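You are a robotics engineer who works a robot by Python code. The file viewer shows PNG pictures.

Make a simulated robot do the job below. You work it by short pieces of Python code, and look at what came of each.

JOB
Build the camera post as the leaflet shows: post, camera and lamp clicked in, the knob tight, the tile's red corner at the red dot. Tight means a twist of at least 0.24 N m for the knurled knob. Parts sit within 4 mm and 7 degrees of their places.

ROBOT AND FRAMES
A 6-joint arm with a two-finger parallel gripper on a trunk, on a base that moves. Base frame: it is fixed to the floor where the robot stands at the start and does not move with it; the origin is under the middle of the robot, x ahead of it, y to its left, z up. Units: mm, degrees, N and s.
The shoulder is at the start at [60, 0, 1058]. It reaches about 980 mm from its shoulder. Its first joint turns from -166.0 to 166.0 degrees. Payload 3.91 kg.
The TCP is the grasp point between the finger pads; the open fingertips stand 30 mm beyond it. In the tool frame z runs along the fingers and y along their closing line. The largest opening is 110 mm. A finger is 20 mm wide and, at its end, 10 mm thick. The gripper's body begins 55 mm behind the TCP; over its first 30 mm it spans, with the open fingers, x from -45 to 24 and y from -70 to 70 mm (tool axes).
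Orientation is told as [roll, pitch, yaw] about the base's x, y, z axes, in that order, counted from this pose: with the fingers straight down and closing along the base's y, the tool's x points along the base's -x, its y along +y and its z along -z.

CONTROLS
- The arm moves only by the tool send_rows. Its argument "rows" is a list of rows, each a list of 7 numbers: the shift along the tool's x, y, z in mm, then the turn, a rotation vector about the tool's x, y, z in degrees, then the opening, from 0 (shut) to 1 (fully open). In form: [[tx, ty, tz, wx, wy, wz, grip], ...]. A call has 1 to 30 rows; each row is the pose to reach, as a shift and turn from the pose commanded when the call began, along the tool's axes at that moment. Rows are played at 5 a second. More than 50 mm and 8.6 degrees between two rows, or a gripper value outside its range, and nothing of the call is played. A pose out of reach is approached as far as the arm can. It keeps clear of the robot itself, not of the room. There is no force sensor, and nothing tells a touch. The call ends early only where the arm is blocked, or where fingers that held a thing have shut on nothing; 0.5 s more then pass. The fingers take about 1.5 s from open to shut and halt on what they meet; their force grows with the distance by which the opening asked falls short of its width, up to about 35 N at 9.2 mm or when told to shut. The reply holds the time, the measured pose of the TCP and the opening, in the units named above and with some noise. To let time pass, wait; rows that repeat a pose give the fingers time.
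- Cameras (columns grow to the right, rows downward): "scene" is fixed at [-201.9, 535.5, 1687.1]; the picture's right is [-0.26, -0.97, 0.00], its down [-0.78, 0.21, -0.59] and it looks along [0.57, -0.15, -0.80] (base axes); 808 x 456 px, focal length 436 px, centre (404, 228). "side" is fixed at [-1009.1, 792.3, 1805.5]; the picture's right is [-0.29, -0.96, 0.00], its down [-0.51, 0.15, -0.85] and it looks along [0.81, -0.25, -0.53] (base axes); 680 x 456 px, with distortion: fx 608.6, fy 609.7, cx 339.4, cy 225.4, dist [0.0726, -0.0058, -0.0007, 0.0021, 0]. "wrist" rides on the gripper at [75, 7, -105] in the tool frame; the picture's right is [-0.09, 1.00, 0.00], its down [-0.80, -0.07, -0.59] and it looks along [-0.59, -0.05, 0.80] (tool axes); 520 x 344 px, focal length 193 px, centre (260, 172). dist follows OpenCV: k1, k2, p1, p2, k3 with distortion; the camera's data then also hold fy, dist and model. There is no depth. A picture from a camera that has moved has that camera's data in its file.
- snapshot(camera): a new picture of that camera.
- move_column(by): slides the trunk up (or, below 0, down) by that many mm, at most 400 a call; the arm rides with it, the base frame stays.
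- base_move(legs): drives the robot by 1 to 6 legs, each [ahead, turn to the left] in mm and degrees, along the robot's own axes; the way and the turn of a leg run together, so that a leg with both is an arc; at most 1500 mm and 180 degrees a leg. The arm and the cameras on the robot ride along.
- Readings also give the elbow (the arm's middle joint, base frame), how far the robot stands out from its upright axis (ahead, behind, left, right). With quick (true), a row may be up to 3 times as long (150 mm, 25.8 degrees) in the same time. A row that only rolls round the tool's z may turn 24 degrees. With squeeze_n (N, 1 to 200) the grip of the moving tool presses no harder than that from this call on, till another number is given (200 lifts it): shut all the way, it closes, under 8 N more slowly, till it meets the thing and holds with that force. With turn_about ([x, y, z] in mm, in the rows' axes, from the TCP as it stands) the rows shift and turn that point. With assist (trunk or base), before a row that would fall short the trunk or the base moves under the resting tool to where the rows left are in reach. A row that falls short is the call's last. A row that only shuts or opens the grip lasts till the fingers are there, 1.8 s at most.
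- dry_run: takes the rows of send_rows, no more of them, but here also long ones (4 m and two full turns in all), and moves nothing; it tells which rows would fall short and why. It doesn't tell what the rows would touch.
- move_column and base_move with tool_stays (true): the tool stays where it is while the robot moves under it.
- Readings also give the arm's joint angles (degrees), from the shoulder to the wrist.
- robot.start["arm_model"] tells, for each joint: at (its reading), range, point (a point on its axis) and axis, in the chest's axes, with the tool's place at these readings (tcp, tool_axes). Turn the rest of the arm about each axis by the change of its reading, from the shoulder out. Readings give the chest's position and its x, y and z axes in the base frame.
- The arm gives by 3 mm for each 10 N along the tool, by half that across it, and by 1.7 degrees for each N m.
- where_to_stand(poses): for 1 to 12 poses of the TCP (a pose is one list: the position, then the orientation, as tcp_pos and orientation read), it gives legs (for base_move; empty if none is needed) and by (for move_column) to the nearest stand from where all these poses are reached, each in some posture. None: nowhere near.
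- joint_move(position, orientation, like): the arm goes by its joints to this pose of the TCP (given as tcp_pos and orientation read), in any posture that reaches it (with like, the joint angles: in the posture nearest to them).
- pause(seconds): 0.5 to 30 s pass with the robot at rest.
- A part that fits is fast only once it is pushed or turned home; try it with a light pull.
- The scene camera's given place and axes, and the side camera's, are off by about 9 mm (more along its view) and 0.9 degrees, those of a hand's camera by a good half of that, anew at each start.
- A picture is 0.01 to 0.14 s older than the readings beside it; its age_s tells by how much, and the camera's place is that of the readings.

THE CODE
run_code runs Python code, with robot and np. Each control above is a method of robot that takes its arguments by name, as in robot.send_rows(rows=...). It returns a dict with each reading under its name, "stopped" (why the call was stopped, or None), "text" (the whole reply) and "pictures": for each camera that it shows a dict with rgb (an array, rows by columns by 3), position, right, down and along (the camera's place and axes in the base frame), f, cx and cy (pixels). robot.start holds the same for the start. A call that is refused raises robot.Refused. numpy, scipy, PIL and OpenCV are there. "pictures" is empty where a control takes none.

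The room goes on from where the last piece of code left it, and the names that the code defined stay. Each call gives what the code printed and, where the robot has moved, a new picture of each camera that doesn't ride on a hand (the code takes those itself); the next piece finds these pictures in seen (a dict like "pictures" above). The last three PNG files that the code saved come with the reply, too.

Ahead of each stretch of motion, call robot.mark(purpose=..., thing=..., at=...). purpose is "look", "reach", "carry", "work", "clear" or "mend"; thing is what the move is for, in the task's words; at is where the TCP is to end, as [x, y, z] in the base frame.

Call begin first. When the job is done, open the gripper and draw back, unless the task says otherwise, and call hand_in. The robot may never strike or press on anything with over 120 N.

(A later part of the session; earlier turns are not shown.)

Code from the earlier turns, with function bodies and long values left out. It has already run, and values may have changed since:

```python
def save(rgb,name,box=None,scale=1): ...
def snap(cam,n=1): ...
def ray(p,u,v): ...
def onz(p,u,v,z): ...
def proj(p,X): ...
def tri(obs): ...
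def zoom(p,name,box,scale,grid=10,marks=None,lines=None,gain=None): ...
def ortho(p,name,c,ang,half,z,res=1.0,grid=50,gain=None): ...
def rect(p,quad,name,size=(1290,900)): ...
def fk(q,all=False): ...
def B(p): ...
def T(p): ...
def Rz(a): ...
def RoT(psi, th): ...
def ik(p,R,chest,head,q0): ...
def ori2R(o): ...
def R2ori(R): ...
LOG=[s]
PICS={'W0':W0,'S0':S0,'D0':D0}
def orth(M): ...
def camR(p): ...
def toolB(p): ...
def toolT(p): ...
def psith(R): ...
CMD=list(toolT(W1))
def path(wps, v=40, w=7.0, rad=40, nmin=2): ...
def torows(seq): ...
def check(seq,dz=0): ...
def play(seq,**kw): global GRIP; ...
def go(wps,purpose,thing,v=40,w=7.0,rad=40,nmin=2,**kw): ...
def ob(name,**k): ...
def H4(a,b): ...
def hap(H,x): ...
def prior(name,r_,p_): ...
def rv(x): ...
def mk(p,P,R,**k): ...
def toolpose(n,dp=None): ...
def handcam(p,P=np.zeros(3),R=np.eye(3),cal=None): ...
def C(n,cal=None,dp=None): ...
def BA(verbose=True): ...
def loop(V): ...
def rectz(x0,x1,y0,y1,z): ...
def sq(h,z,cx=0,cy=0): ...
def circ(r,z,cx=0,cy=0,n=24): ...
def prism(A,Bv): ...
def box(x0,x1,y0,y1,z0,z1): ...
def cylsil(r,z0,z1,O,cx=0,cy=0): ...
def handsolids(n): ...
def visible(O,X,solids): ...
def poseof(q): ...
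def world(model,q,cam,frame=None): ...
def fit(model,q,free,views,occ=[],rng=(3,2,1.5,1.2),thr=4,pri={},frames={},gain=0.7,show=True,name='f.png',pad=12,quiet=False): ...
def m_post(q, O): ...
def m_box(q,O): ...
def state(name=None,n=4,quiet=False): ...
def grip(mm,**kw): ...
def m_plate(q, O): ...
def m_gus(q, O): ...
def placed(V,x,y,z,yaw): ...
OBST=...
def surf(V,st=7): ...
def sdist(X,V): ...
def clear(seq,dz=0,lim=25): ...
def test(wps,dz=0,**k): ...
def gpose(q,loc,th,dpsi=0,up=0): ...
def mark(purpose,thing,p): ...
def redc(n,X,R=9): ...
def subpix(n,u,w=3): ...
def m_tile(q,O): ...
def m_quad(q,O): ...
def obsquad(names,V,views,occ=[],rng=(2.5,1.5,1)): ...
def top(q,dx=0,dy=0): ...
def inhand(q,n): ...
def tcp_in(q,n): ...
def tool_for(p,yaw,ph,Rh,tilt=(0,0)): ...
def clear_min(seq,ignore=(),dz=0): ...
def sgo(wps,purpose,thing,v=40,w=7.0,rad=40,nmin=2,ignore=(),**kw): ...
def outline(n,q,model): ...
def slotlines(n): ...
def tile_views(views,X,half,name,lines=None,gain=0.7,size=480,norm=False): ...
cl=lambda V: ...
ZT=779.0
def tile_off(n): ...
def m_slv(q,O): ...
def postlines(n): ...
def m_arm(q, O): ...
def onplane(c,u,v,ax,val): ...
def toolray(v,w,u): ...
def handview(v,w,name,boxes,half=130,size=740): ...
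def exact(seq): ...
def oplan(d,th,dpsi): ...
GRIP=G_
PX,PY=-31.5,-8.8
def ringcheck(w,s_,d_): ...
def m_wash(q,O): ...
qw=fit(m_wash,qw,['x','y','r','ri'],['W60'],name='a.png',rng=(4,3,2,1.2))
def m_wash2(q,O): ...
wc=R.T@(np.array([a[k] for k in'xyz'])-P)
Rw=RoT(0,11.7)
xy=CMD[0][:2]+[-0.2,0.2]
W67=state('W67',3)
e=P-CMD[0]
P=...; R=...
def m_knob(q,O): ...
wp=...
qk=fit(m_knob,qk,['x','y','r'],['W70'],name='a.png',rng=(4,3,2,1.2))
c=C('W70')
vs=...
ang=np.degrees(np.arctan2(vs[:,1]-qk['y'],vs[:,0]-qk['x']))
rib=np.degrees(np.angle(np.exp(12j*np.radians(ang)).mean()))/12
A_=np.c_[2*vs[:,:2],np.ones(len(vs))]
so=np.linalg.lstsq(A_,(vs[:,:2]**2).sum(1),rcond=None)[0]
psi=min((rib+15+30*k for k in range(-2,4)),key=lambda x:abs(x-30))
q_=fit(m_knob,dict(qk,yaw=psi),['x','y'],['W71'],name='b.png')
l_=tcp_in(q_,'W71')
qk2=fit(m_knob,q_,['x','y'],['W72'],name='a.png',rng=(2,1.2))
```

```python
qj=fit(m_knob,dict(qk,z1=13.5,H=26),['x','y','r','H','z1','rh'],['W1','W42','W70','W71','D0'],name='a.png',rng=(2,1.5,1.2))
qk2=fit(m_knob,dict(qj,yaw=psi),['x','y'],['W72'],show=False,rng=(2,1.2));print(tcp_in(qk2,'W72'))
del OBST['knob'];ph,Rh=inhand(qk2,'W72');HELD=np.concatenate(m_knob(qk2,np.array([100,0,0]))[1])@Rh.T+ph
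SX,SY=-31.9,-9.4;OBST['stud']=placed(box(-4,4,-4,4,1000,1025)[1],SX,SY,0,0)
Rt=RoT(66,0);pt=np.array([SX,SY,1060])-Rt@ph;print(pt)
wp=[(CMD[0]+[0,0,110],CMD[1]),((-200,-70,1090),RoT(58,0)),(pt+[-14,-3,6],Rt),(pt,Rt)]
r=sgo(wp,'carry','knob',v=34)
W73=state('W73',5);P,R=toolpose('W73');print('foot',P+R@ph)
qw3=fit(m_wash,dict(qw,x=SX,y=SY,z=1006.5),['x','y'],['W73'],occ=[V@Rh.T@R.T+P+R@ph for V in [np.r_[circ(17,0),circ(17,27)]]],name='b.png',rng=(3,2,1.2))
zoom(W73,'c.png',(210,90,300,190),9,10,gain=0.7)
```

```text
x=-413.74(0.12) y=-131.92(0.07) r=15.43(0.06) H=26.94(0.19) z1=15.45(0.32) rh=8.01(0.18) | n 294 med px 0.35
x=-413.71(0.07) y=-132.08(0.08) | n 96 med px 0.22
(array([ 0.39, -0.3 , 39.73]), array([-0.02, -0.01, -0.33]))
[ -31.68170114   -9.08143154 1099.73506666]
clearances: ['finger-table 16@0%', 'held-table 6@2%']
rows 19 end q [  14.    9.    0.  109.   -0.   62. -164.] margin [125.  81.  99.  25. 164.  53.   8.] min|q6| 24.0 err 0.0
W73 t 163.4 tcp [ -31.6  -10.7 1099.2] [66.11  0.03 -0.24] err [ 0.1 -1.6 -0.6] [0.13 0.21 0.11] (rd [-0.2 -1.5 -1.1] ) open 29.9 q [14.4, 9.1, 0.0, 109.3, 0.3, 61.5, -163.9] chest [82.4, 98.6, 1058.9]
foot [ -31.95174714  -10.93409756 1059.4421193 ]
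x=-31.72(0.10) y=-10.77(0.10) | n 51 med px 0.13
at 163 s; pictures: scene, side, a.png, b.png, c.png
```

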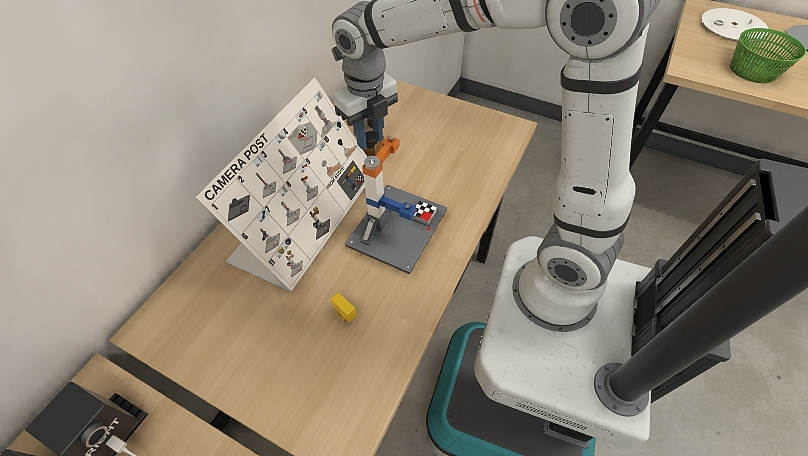

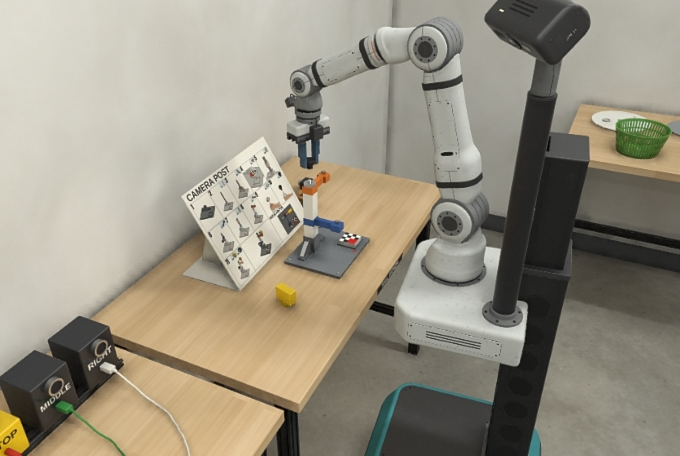

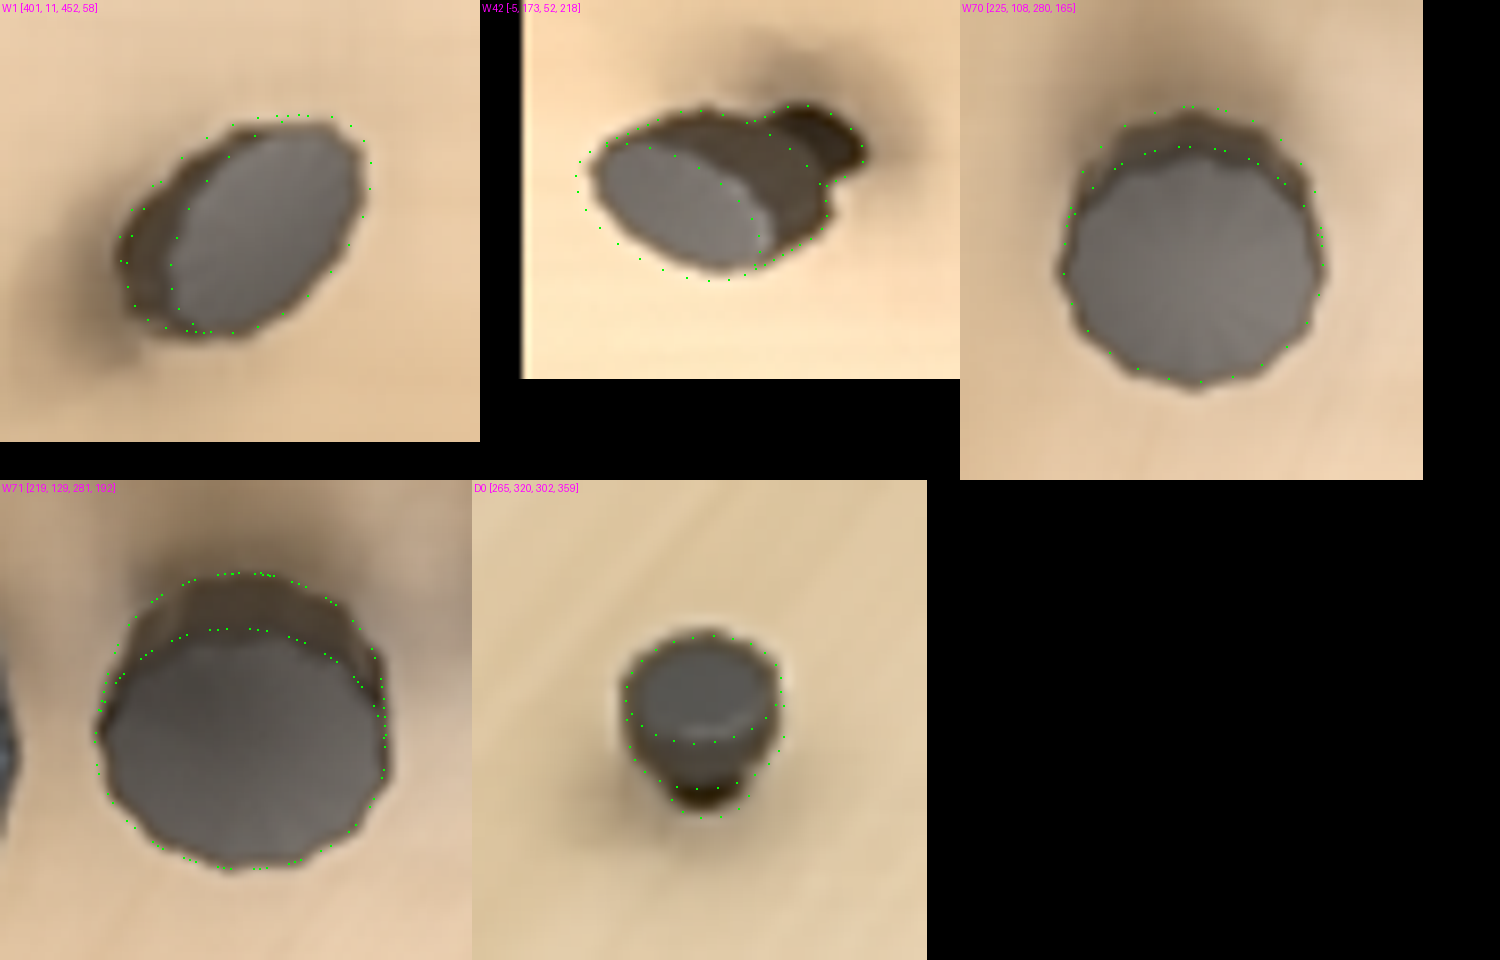

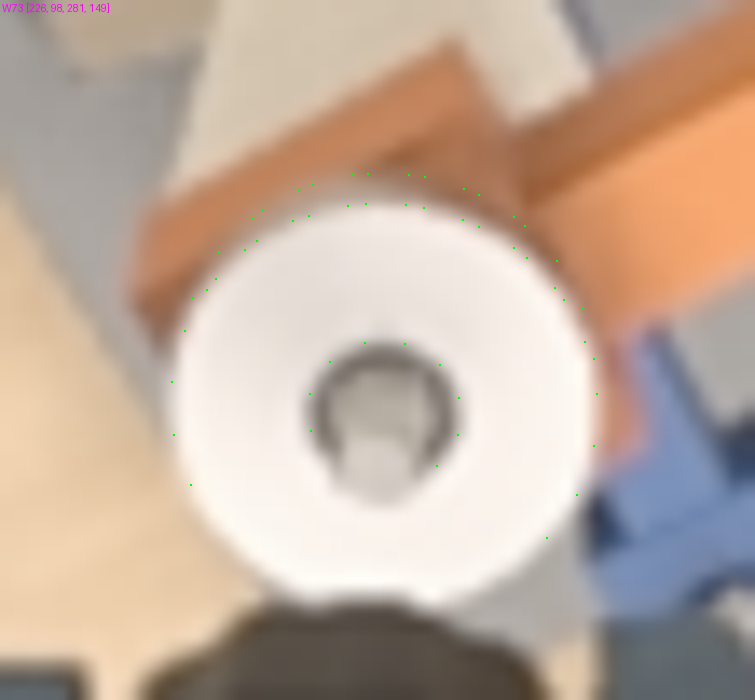

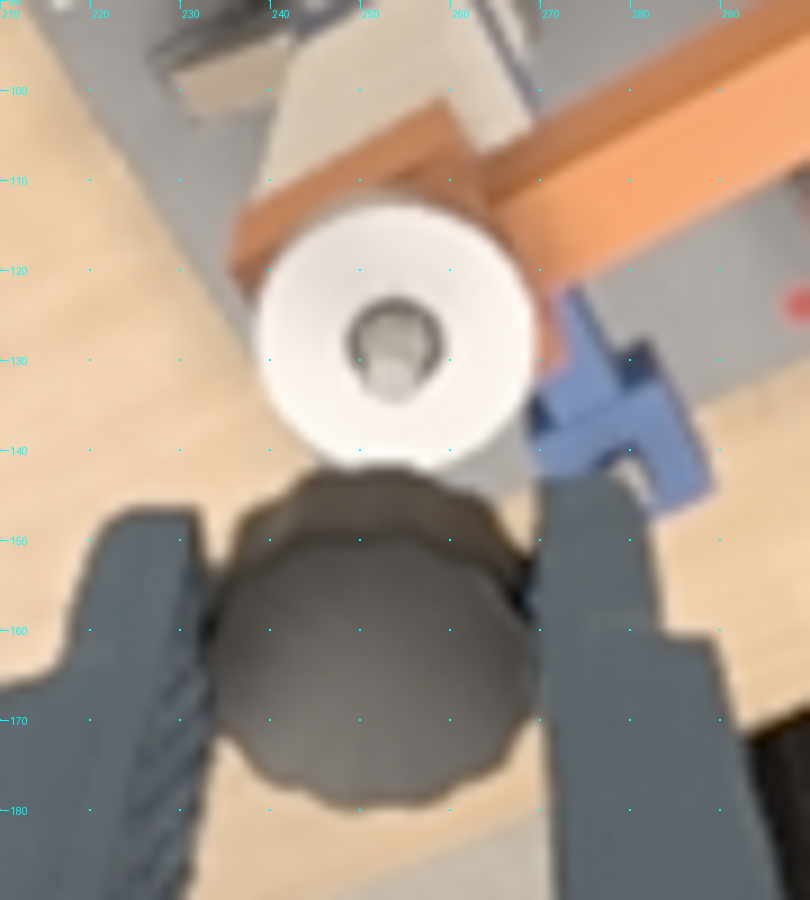

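```python
ph=np.array([-0.7,-0.1,39.7])
def knob_off(n,show=True):
    P,R=toolpose(n);ft=P+R@ph
    q=fit(m_wash,dict(qw,x=SX,y=SY-0.7,z=1006.8),['x','y'],[n],occ=[np.r_[circ(17.3,13),circ(17.3,27)]+ft,np.r_[circ(9.5,0),circ(9.5,14)]+ft],name='b.png',rng=(2,1.5,1),show=show,quiet=True)
    d=np.array([q['x'],q['y']])-ft[:2];print('foot',ft.round(2),'washer',round(q['x'],2),round(q['y'],2),'move',d.round(2));return d
mark('carry','knob',(SX,SY,1062))
xy=CMD[0][:2]+[0.3,-0.3]
r=go([((*xy,1068),Rt)],None,None,v=8)
W74=state('W74',5);d=knob_off('W74')
zoom(W74,'c.png',(210,90,300,190),9,10,gain=0.7)
PICS['S74']=snap('scene',4);PICS['D74']=snap('side',4);tile_views(['S74','D74'],(PX,PY,1025),45,'a.png',size=600)
```

```text
rows 6 end q [  14.   11.    0.  112.   -0.   57. -164.] margin [150.  93.  99.  35. 164.  54.   8.] min|q6| 57.0 err 0.0
W74 t 165.1 tcp [ -31.8  -10.8 1069.5] [66.13  0.12 -0.23] err [-0.4 -1.4  1.5] [0.21 0.16 0.13] (rd [-0.9 -0.6  0.9] ) open 29.9 q [14.4, 10.9, 0.0, 112.1, 0.3, 56.8, -163.8] chest [82.3, 98.7, 1058.9]
foot [ -32.26  -11.27 1029.82] washer -31.58 -10.49 move [0.68 0.79]
at 165 s; pictures: scene, side, b.png, c.png, a.png
```

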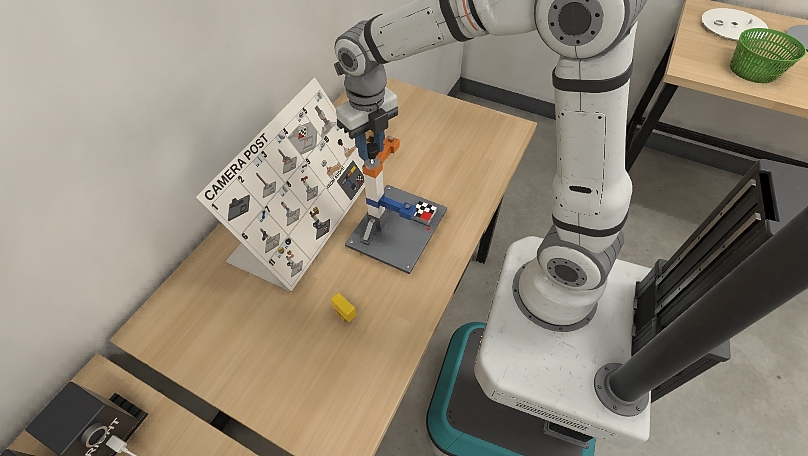

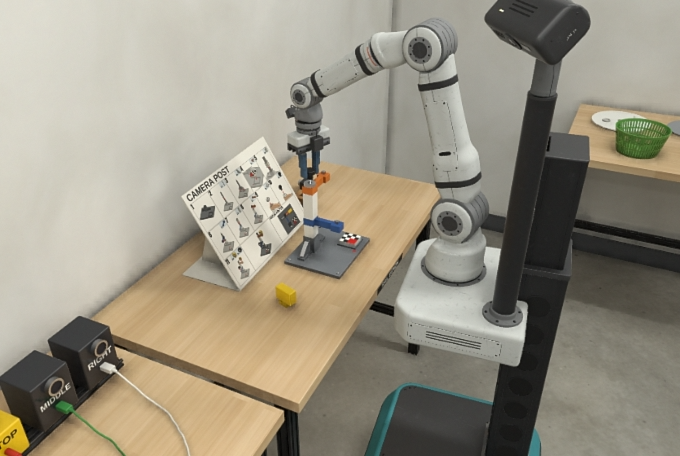

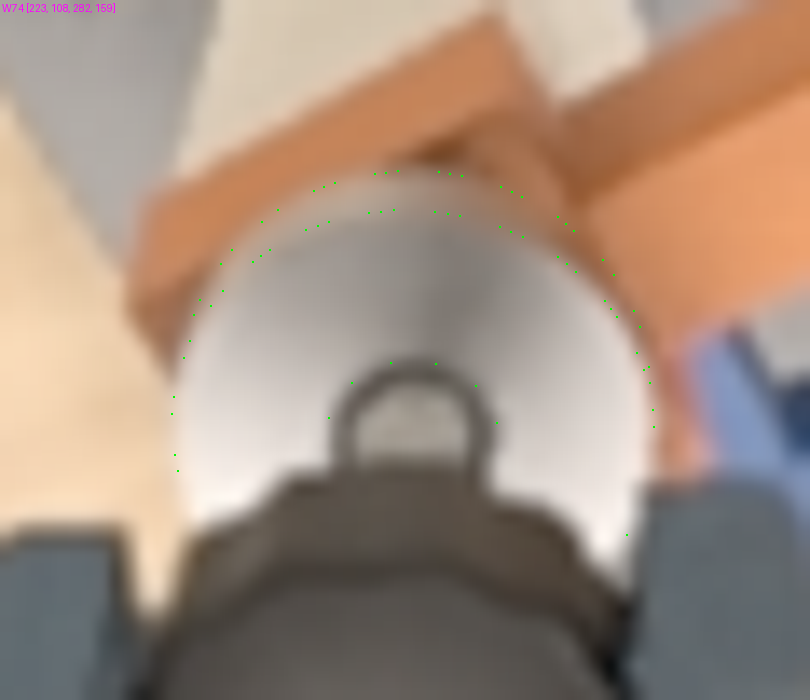

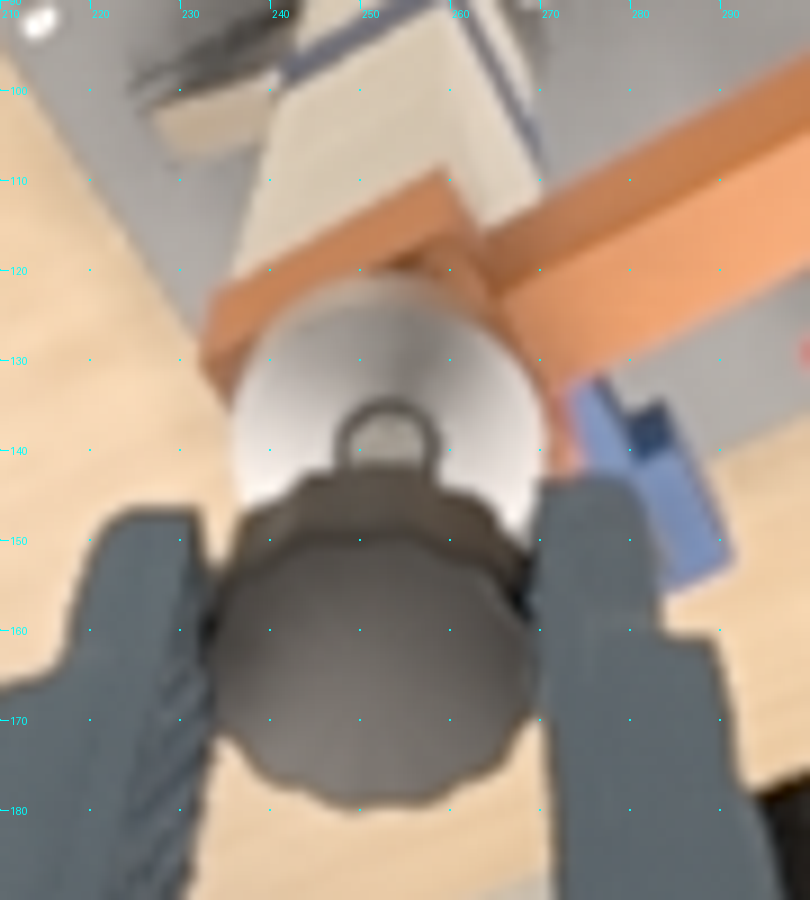

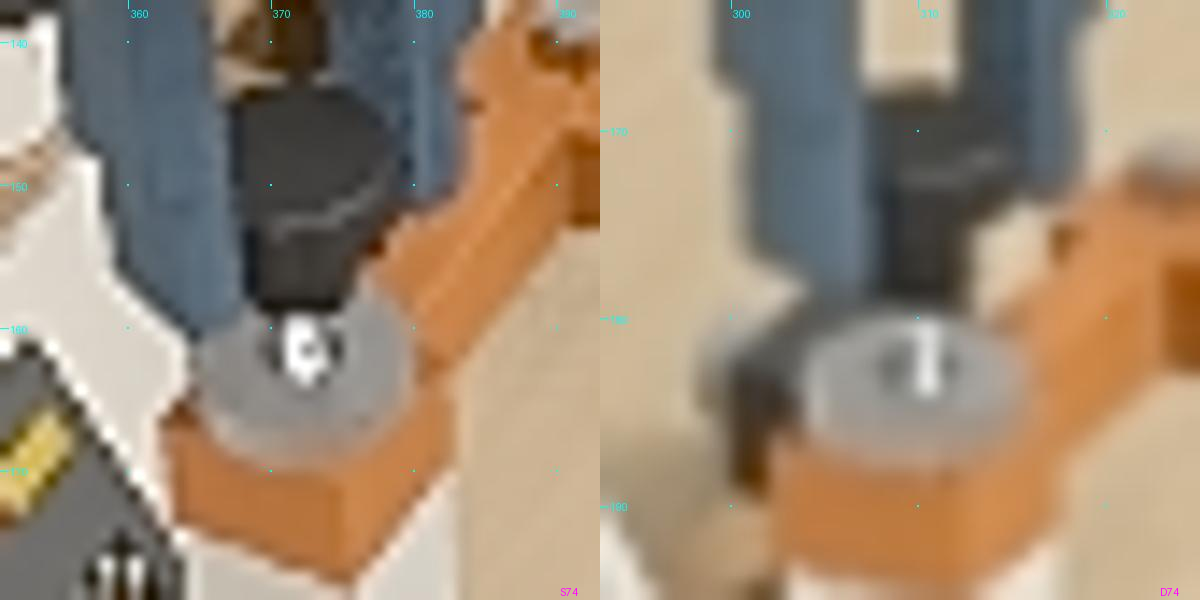

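```python
xy=CMD[0][:2]+[0.3,0.3]
r=go([((*xy,1066),Rt),((*xy,1060.3),Rt)],None,None,v=3,rad=1)
W75=state('W75',5);d=knob_off('W75',False)
zoom(W75,'c.png',(210,90,300,190),9,10,gain=0.7)
PICS['S75']=snap('scene',4);PICS['D75']=snap('side',4);tile_views(['S75','D75'],(PX,PY,1025),45,'a.png',size=600)
```

```text
rows 5 end q [  14.   12.    0.  113.   -0.   56. -164.] margin [150.  95.  99.  34. 164.  58.   8.] min|q6| 56.0 err 0.0
W75 t 166.3 tcp [ -30.8   -9.8 1062.9] [66.09  0.27 -0.32] err [ 0.3 -0.8  2.6] [0.37 0.18 0.09] (rd [-0.4 -0.8  2.3] ) open 29.9 q [14.4, 11.4, 0.0, 112.6, 0.3, 55.7, -163.8] chest [82.2, 98.5, 1059.0]
foot [ -31.32  -10.19 1023.2 ] washer -30.83 -10.56 move [ 0.49 -0.38]
at 166 s; pictures: scene, side, c.png, a.png
```

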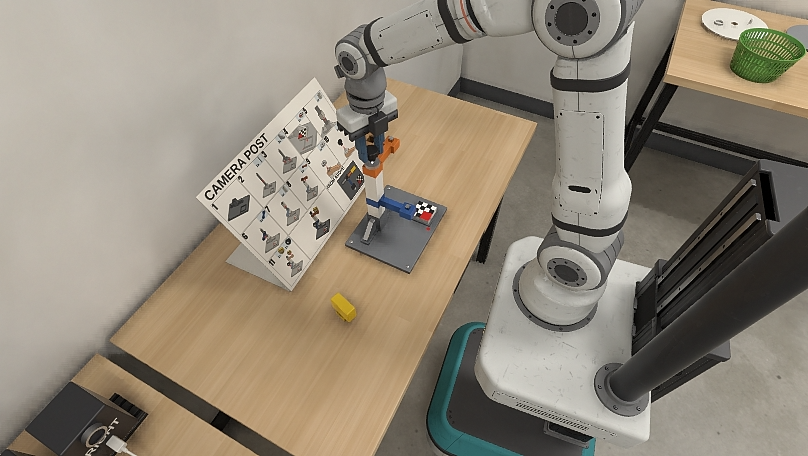

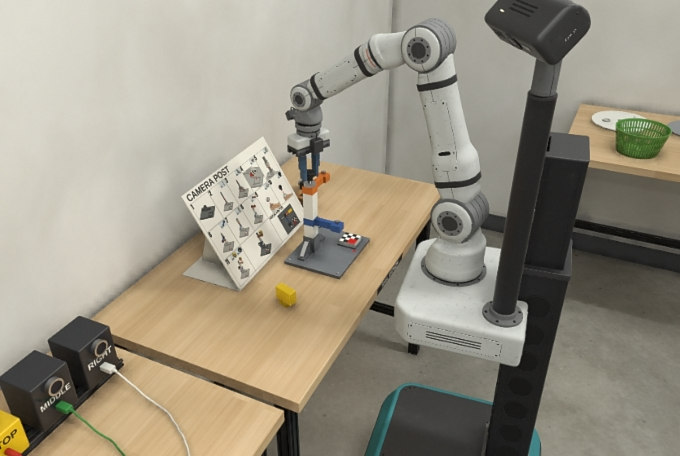

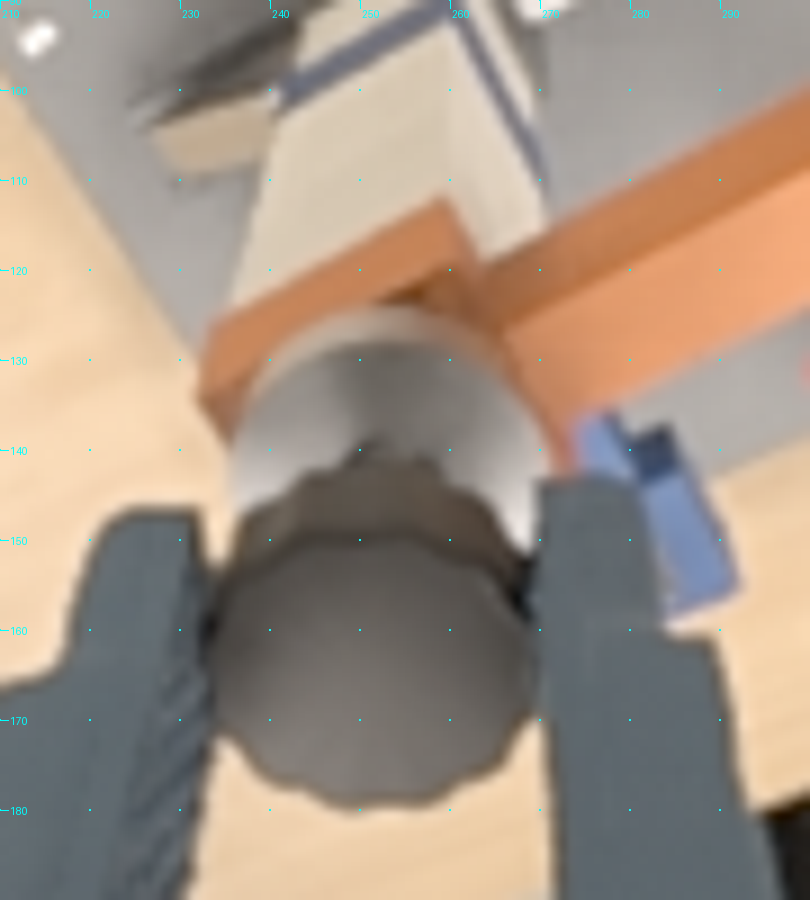

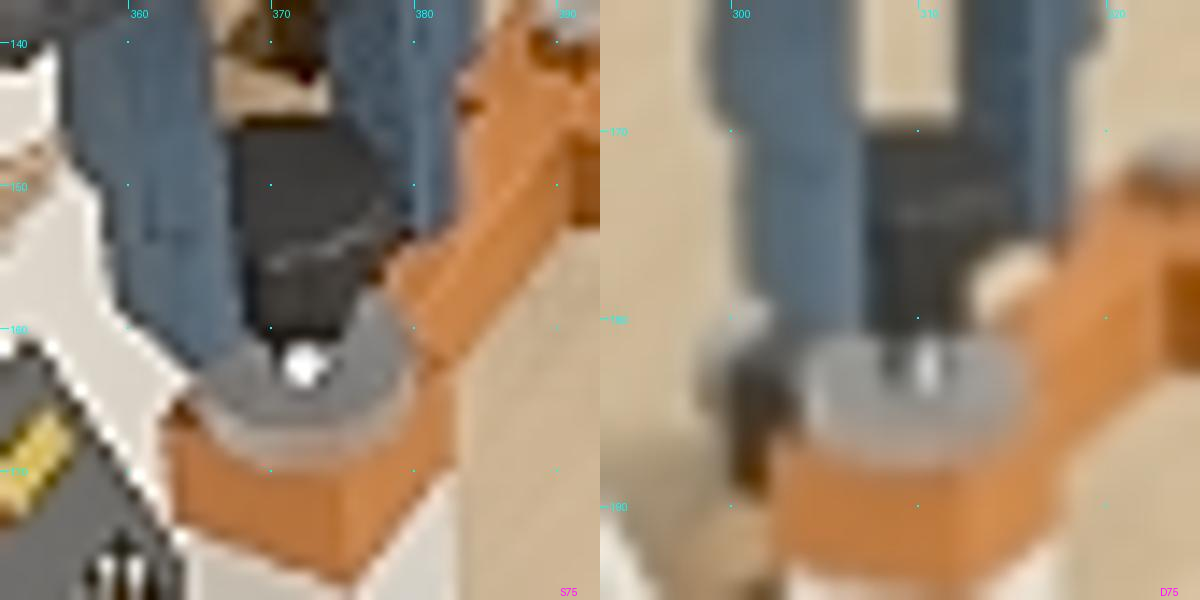

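```python
PSI=66.0;AXY=(CMD[0]+CMD[1]@ph)[:2];print(AXY)
def turn(deg,z,step=18,g=None,**kw):
    global PSI
    n=1
    while True:
        wt=np.minimum(1,np.minimum(np.arange(n)+1,n-np.arange(n))/2.0)
        if wt.sum()*step>=abs(deg): break
        n+=1
    u=np.cumsum(wt)/wt.sum();z0=CMD[0][2];seq=[]
    for t in u:
        R=RoT(PSI+deg*t,0);seq.append((np.r_[AXY-(R@ph)[:2],z0+(z-z0)*t],R,GRIP if g is None else g/110))
    assert check(seq)
    r=play(seq,**kw);PSI+=deg;return r
mark('work','knob',(SX,SY,1054))
r=turn(-110,1059.8)
W76=state('W76',3);d=knob_off('W76',False)
zoom(W76,'c.png',(210,90,300,190),9,10,gain=0.7)
PICS['S76']=snap('scene',4);PICS['D76']=snap('side',4);tile_views(['S76','D76'],(PX,PY,1025),45,'a.png',size=600)
```

```text
[-31.45777133  -9.68023969]
rows 8 end q [ 14.  12.   0. 113.  -0.  55. -54.] margin [150.  96.  99.  34. 164.  59.  16.] min|q6| 55.0 err 0.0
W76 t 168.4 tcp [ -32.   -11.1 1060.4] [-44.29  -0.2   -0.09] err [-1.  -0.8  0.6] [ 0.2   0.08 -0.29] (rd [-0.8 -0.5  0.3] ) open 29.9 q [14.4, 11.4, 0.0, 112.9, 0.1, 55.5, -53.3] chest [82.6, 98.8, 1058.9]
foot [ -32.47  -10.38 1020.74] washer -32.26 -9.39 move [0.21 0.98]
at 168 s; pictures: scene, side, c.png, a.png
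```

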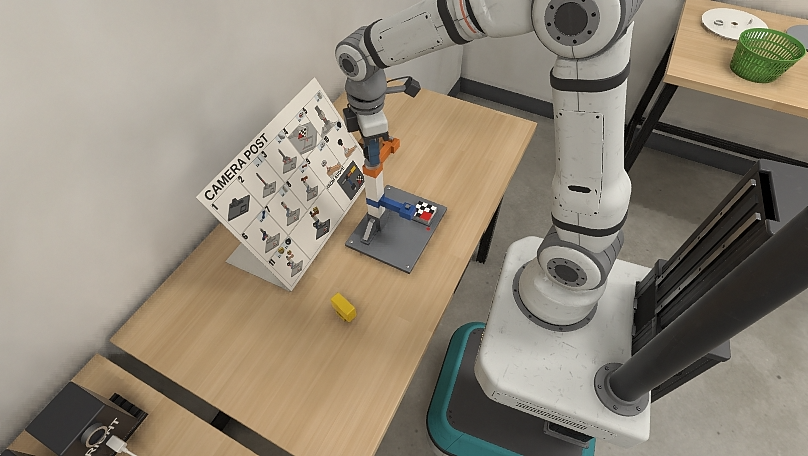

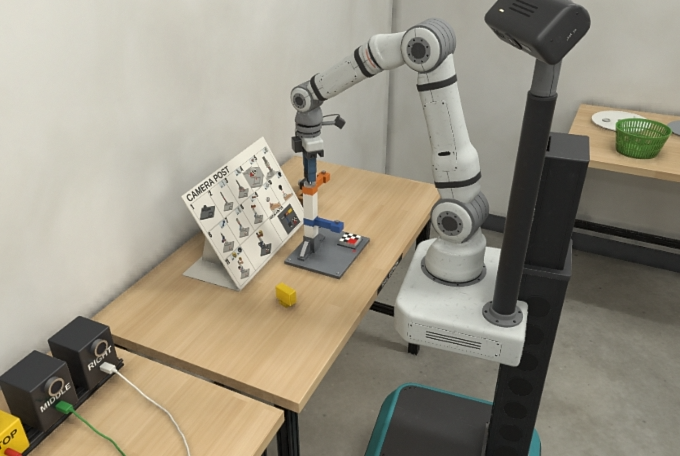

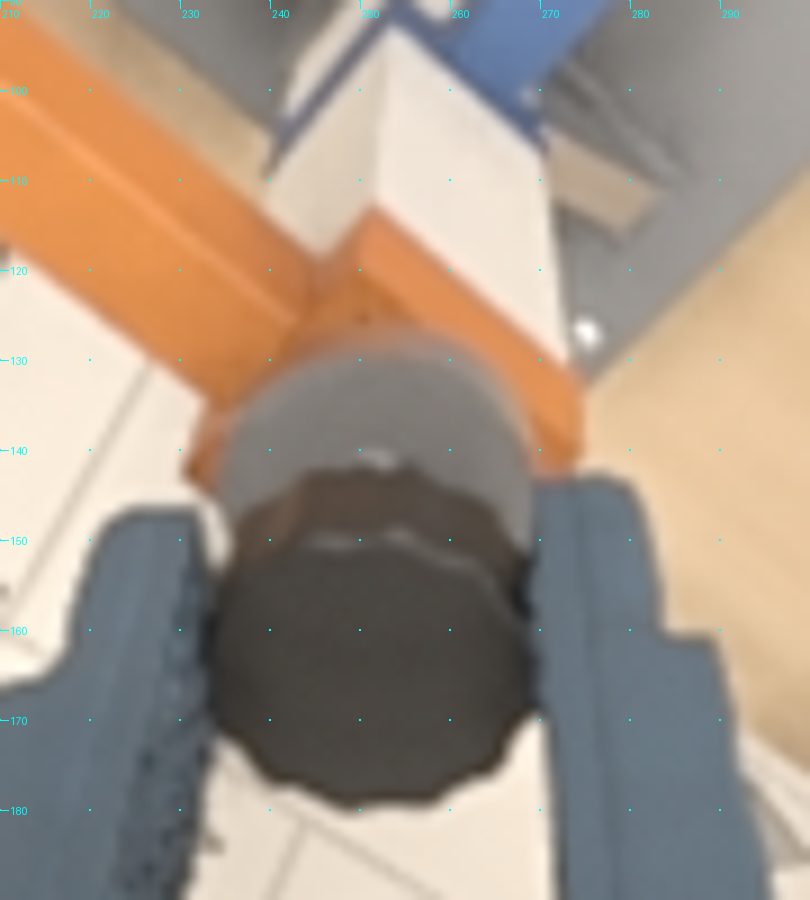

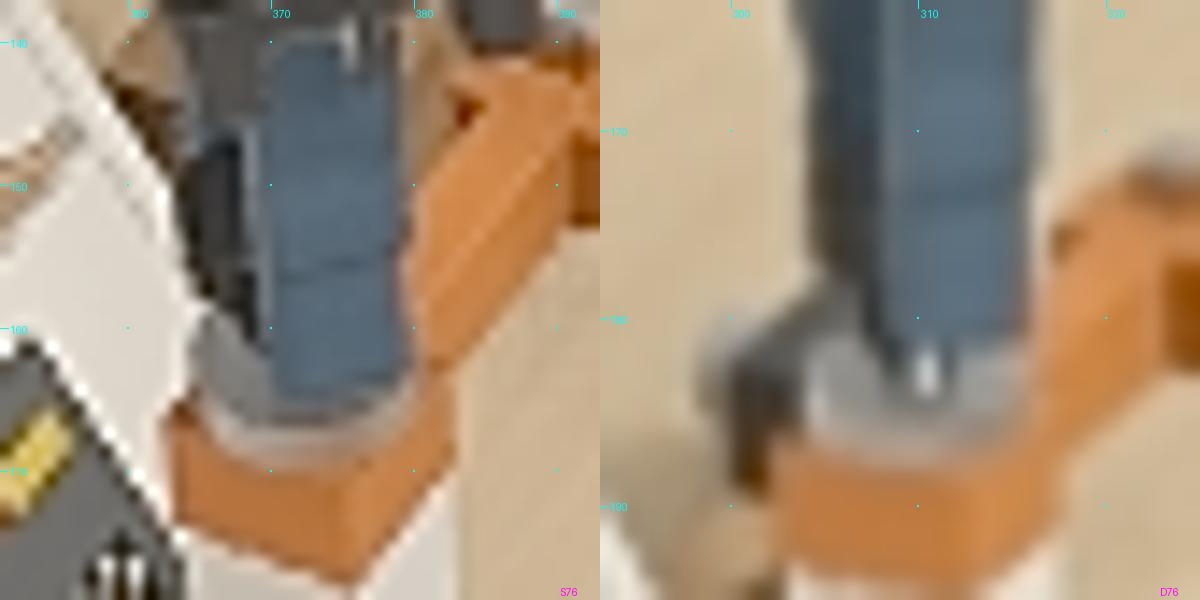

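```python
import inspect
mark('work','knob',np.r_[AXY,1055.0])
r=turn(-110,1057.0);print(r['stopped']);state('W77');
P,R=toolpose('W77');print('foot',(P+R@ph).round(2))
```

```text
rows 8 end q [ 14.  12.   0. 113.  -0.  55.  57.] margin [150.  96.  99.  34. 164.  60. 115.] min|q6| 55.0 err 0.0
None
W77 t 170.3 tcp [ -31.8  -11.  1057.6] [-154.24    0.15    0.07] err [ 0.3 -1.1  0.6] [-0.    0.16 -0.24] (rd [-0.6 -0.9  0.5] ) open 29.9 q [14.3, 11.7, 0.0, 113.0, 0.2, 55.2, 56.7] chest [82.4, 99.1, 1058.9]
foot [ -31.27  -10.76 1017.94]
at 170 s; pictures: scene, side
```

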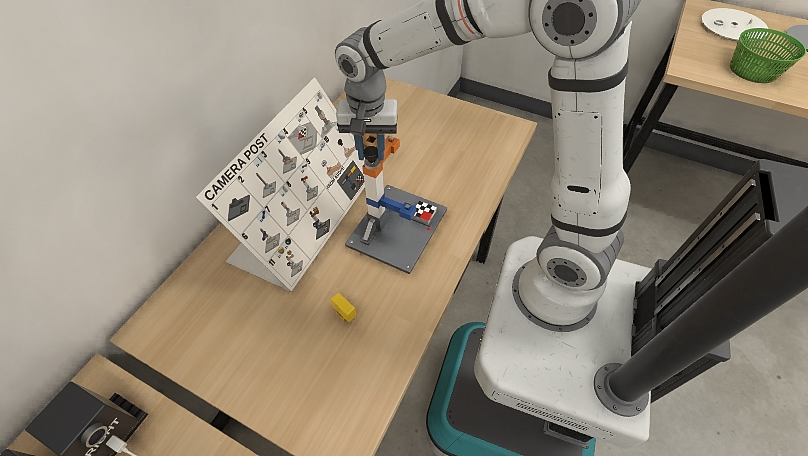

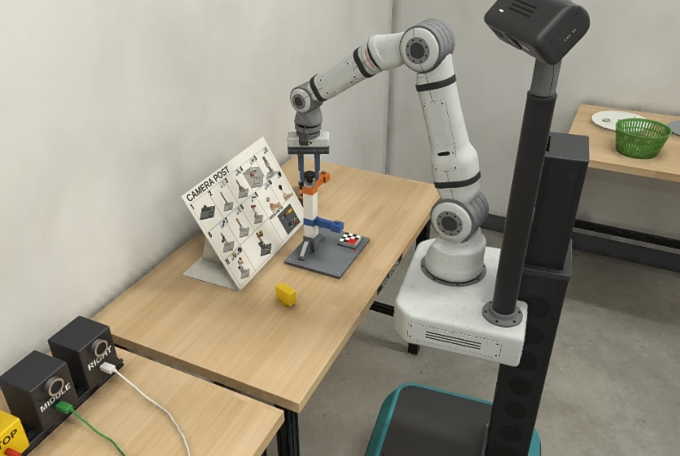

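```python
from PIL import Image
ims=[]
for n in ['W75','W76','W77']:
    im=Image.fromarray(PICS[n]['rgb']).crop((180,80,340,240)).resize((560,560),Image.LANCZOS);ims.append(np.array(im))
Image.fromarray(np.clip(np.hstack(ims).astype(float)**0.7*255**0.3,0,255).astype(np.uint8)).save('a.png')
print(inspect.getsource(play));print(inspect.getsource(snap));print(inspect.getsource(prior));print(LOG[-1])
```

```text
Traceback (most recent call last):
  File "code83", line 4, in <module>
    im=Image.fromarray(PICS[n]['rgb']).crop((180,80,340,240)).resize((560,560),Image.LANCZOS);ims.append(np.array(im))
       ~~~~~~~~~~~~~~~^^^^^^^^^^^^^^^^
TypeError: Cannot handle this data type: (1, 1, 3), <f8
at 170 s; pictures: none, as the robot has not moved
```

```python
def side_by(names,box,size=560,file='a.png',gam=0.7):
    ims=[np.array(Image.fromarray(np.clip(PICS[n]['rgb'],0,255).astype(np.uint8)).crop(box).resize((size,int(size*(box[3]-box[1])/(box[2]-box[0]))),Image.LANCZOS)) for n in names]
    Image.fromarray(np.clip(np.hstack(ims).astype(float)**gam*255**(1-gam),0,255).astype(np.uint8)).save(file)
side_by(['W75','W76','W77'],(200,90,320,210))
print({k:v for k,v in LOG[-1].items() if k!='pictures'})
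```

```text
{'stopped': None, 'text': "clock: 170.3\ntcp_pos: [453.5, 435.9, 1057.5]\norientation: [0.1, 0.2, -16.3]\nopening: 29.9\njoint angles: [14.3, 11.7, 0.0, 113.0, 0.2, 55.2, 56.7]\nelbow: [206.2, 224.4, 1444.1]\njoints allow a turn about the tool's z of: [110.0, -230.0]\ntrunk travel left (down, up): [-483.0, 127.0]\nrobot x, y, heading: [81.9, 96.8, 54.9]\nstands out: [552.0, 260.0, 280.0, 263.0]\nchest position: [82.4, 99.1, 1058.9]\nchest axes: [[0.5763, 0.8172, -0.0005], [-0.8172, 0.5763, -0.0002], [0.0001, 0.0006, 1.0]]", 'clock': 170.3, 'tcp_pos': [453.5, 435.9, 1057.5], 'orientation': [0.1, 0.2, -16.3], 'opening': 29.9, 'joint angles': [14.3, 11.7, 0.0, 113.0, 0.2, 55.2, 56.7], 'elbow': [206.2, 224.4, 1444.1], "joints allow a turn about the tool's z of": [110.0, -230.0], 'trunk travel left (down, up)': [-483.0, 127.0], 'robot x, y, heading': [81.9, 96.8, 54.9], 'stands out': [552.0, 260.0, 280.0, 263.0], 'chest position': [82.4, 99.1, 1058.9], 'chest axes': [[0.5763, 0.8172, -0.0005], [-0.8172, 0.5763, -0.0002], [0.0001, 0.0006, 1.0]]}
at 170 s; pictures: a.png
```

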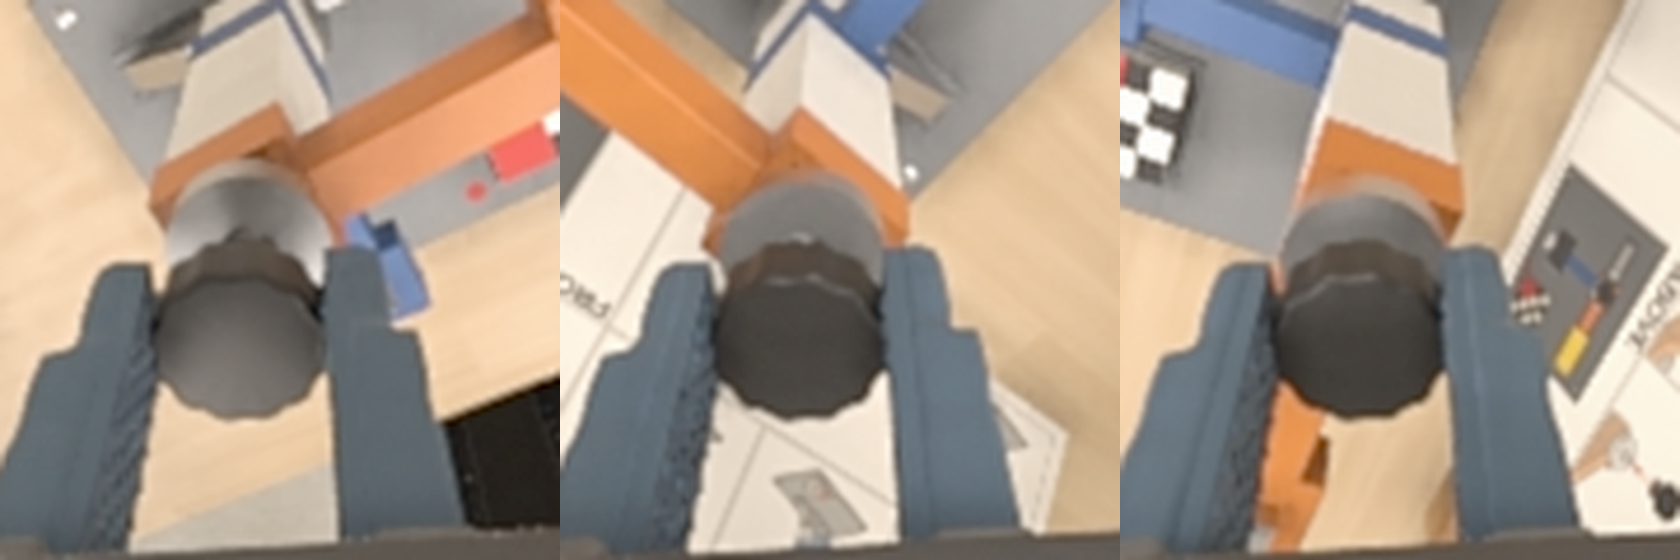

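```python
r=turn(-106,1054.6,squeeze_n=20);print(r['stopped'],r['orientation'],r['joint angles']);state('W78');
P,R=toolpose('W78');print('foot',(P+R@ph).round(2))
side_by(['W76','W77','W78'],(200,90,320,210))
```

```text
rows 7 end q [ 14.  12.   0. 113.  -0.  55. 162.] margin [150.  96.  99.  34. 164.  60.  10.] min|q6| 55.0 err 0.0
None [0.1, 0.3, -122.1] [14.3, 11.8, 0.0, 112.9, 0.0, 55.0, 162.5]
W78 t 172.1 tcp [ -31.9   -9.4 1057.5] [99.89  0.31  0.11] err [-0.4 -0.5  2.9] [ 0.32 -0.06 -0.11] (rd [-0.6 -0.3  3. ] ) open 30.4 q [14.3, 11.8, 0.0, 112.9, 0.0, 55.0, 162.5] chest [82.3, 99.0, 1058.9]
foot [ -31.83   -9.91 1017.78]
at 172 s; pictures: scene, side, a.png
```

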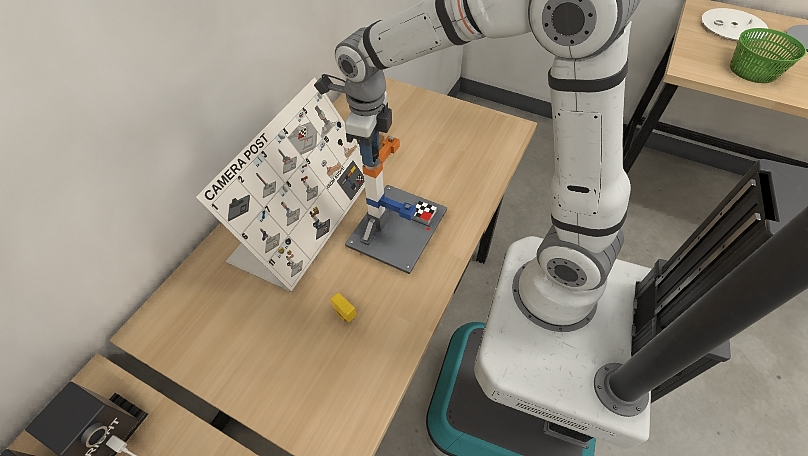

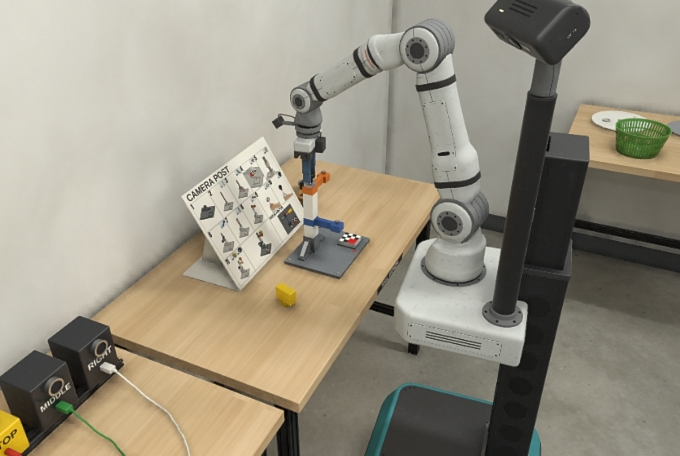

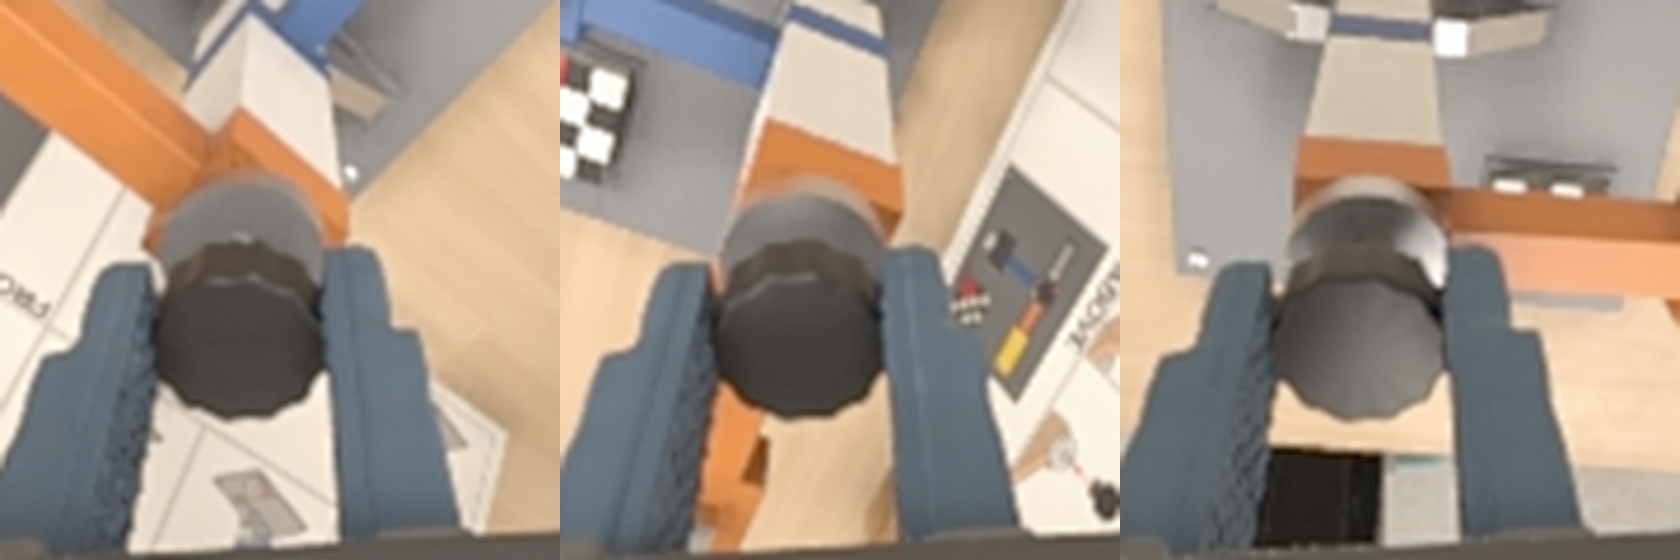

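```python
AXY=np.array([-31.6,-9.9]);ph0=np.array(ph).copy();ph=np.array([0,0,39.7])
mark('work','knob',np.r_[AXY,1057.0])
def roll_seq(deg,z0,z1,g,step=23.5):
    n=1
    while True:
        wt=np.minimum(1,np.minimum(np.arange(n)+1,n-np.arange(n))/2.0)
        if wt.sum()*step>=abs(deg): break
        n+=1
    u=np.cumsum(wt)/wt.sum()
    return [(np.r_[AXY,z0+(z1-z0)*t],RoT(PSI+deg*t,0),g/110) for t in u]
seq=[(np.r_[AXY,1057.0],RoT(PSI,0),42/110)]+roll_seq(330,1057,1057,42)
print(check(seq),len(seq))
rows=torows(seq);print(np.round(rows,1)[[0,1,2,8,9,10,-1]])
```

```text
rows 17 end q [  14.   12.    0.  113.   -0.   55. -168.] margin [150.  96.  99.  34. 164.  60.   4.] min|q6| 55.0 err 0.0
True 17
[[  -0.9   -0.3   -2.4    0.     0.     0.     0.4]
 [  -0.9   -0.3   -2.4    0.     0.   -11.     0.4]
 [  -0.9   -0.3   -2.4    0.     0.   -33.     0.4]
 [  -0.9   -0.3   -2.4   -0.    -0.  -165.     0.4]
 [  -0.9   -0.3   -2.4    0.     0.   173.     0.4]
 [  -0.9   -0.3   -2.4    0.     0.   151.     0.4]
 [  -0.9   -0.3   -2.4    0.     0.    30.     0.4]]
at 172 s; pictures: none, as the robot has not moved
```

```python
def roll_rows(deg,dp,g,step=23.5,pre=(),post=()):
    # rows in tool axes; dp = shift in T reached over the roll
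    n=1
    while True:
        wt=np.minimum(1,np.minimum(np.arange(n)+1,n-np.arange(n))/2.0)
        if wt.sum()*step>=abs(deg): break
        n+=1
    u=np.cumsum(wt)/wt.sum();d=CMD[1].T@np.array(dp,float)
    return [list(map(float,np.r_[d*t,0,0,-deg*t,g/110])) for t in u]
def roll(deg,dp,g,step=23.5,**kw):
    global PSI,GRIP
    rows=roll_rows(deg,dp,g,step)
    r=robot.send_rows(rows=rows,**kw);LOG.append(r)
    PSI+=deg;CMD[0]=CMD[0]+np.array(dp,float);CMD[1]=RoT(PSI,0);GRIP=g/110
    if r['stopped']: print('STOPPED',r['text'])
    return r
def wind_back(deg,z,g=42):
    global PSI,GRIP
    dp=np.r_[AXY,z]-CMD[0];d=CMD[1].T@dp
    rows=([list(map(float,np.r_[d,0,0,0,GRIP]))] if np.linalg.norm(d)>0.05 else [])+[list(map(float,np.r_[d,0,0,0,g/110]))]+[list(map(float,np.r_[d,x[3:]])) for x in roll_rows(deg,[0,0,0],g)]
    dr=robot.dry_run(rows=rows);print(dr['text'][:300])
    r=robot.send_rows(rows=rows);LOG.append(r)
    PSI+=deg;CMD[0]=CMD[0]+dp;CMD[1]=RoT(PSI,0);GRIP=g/110
    if r['stopped']: print('STOPPED',r['text'])
    return r
r=wind_back(330,1057.0);state('W79');print(PSI)
side_by(['W75','W78','W79'],(200,90,320,210))
```

```text
every row is in reach
W79 t 176.3 tcp [ -30.9  -10.3 1054.5] [70.12 -0.09  0.02] err [ 0.7 -0.4 -2.5] [-0.09  0.02  0.12] (rd [ 0.6 -0.2 -3.5] ) open 42.5 q [14.3, 12.0, 0.0, 113.0, -0.1, 55.2, -167.6] chest [82.5, 98.8, 1058.9]
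70.0
at 176 s; pictures: scene, side, a.png
```

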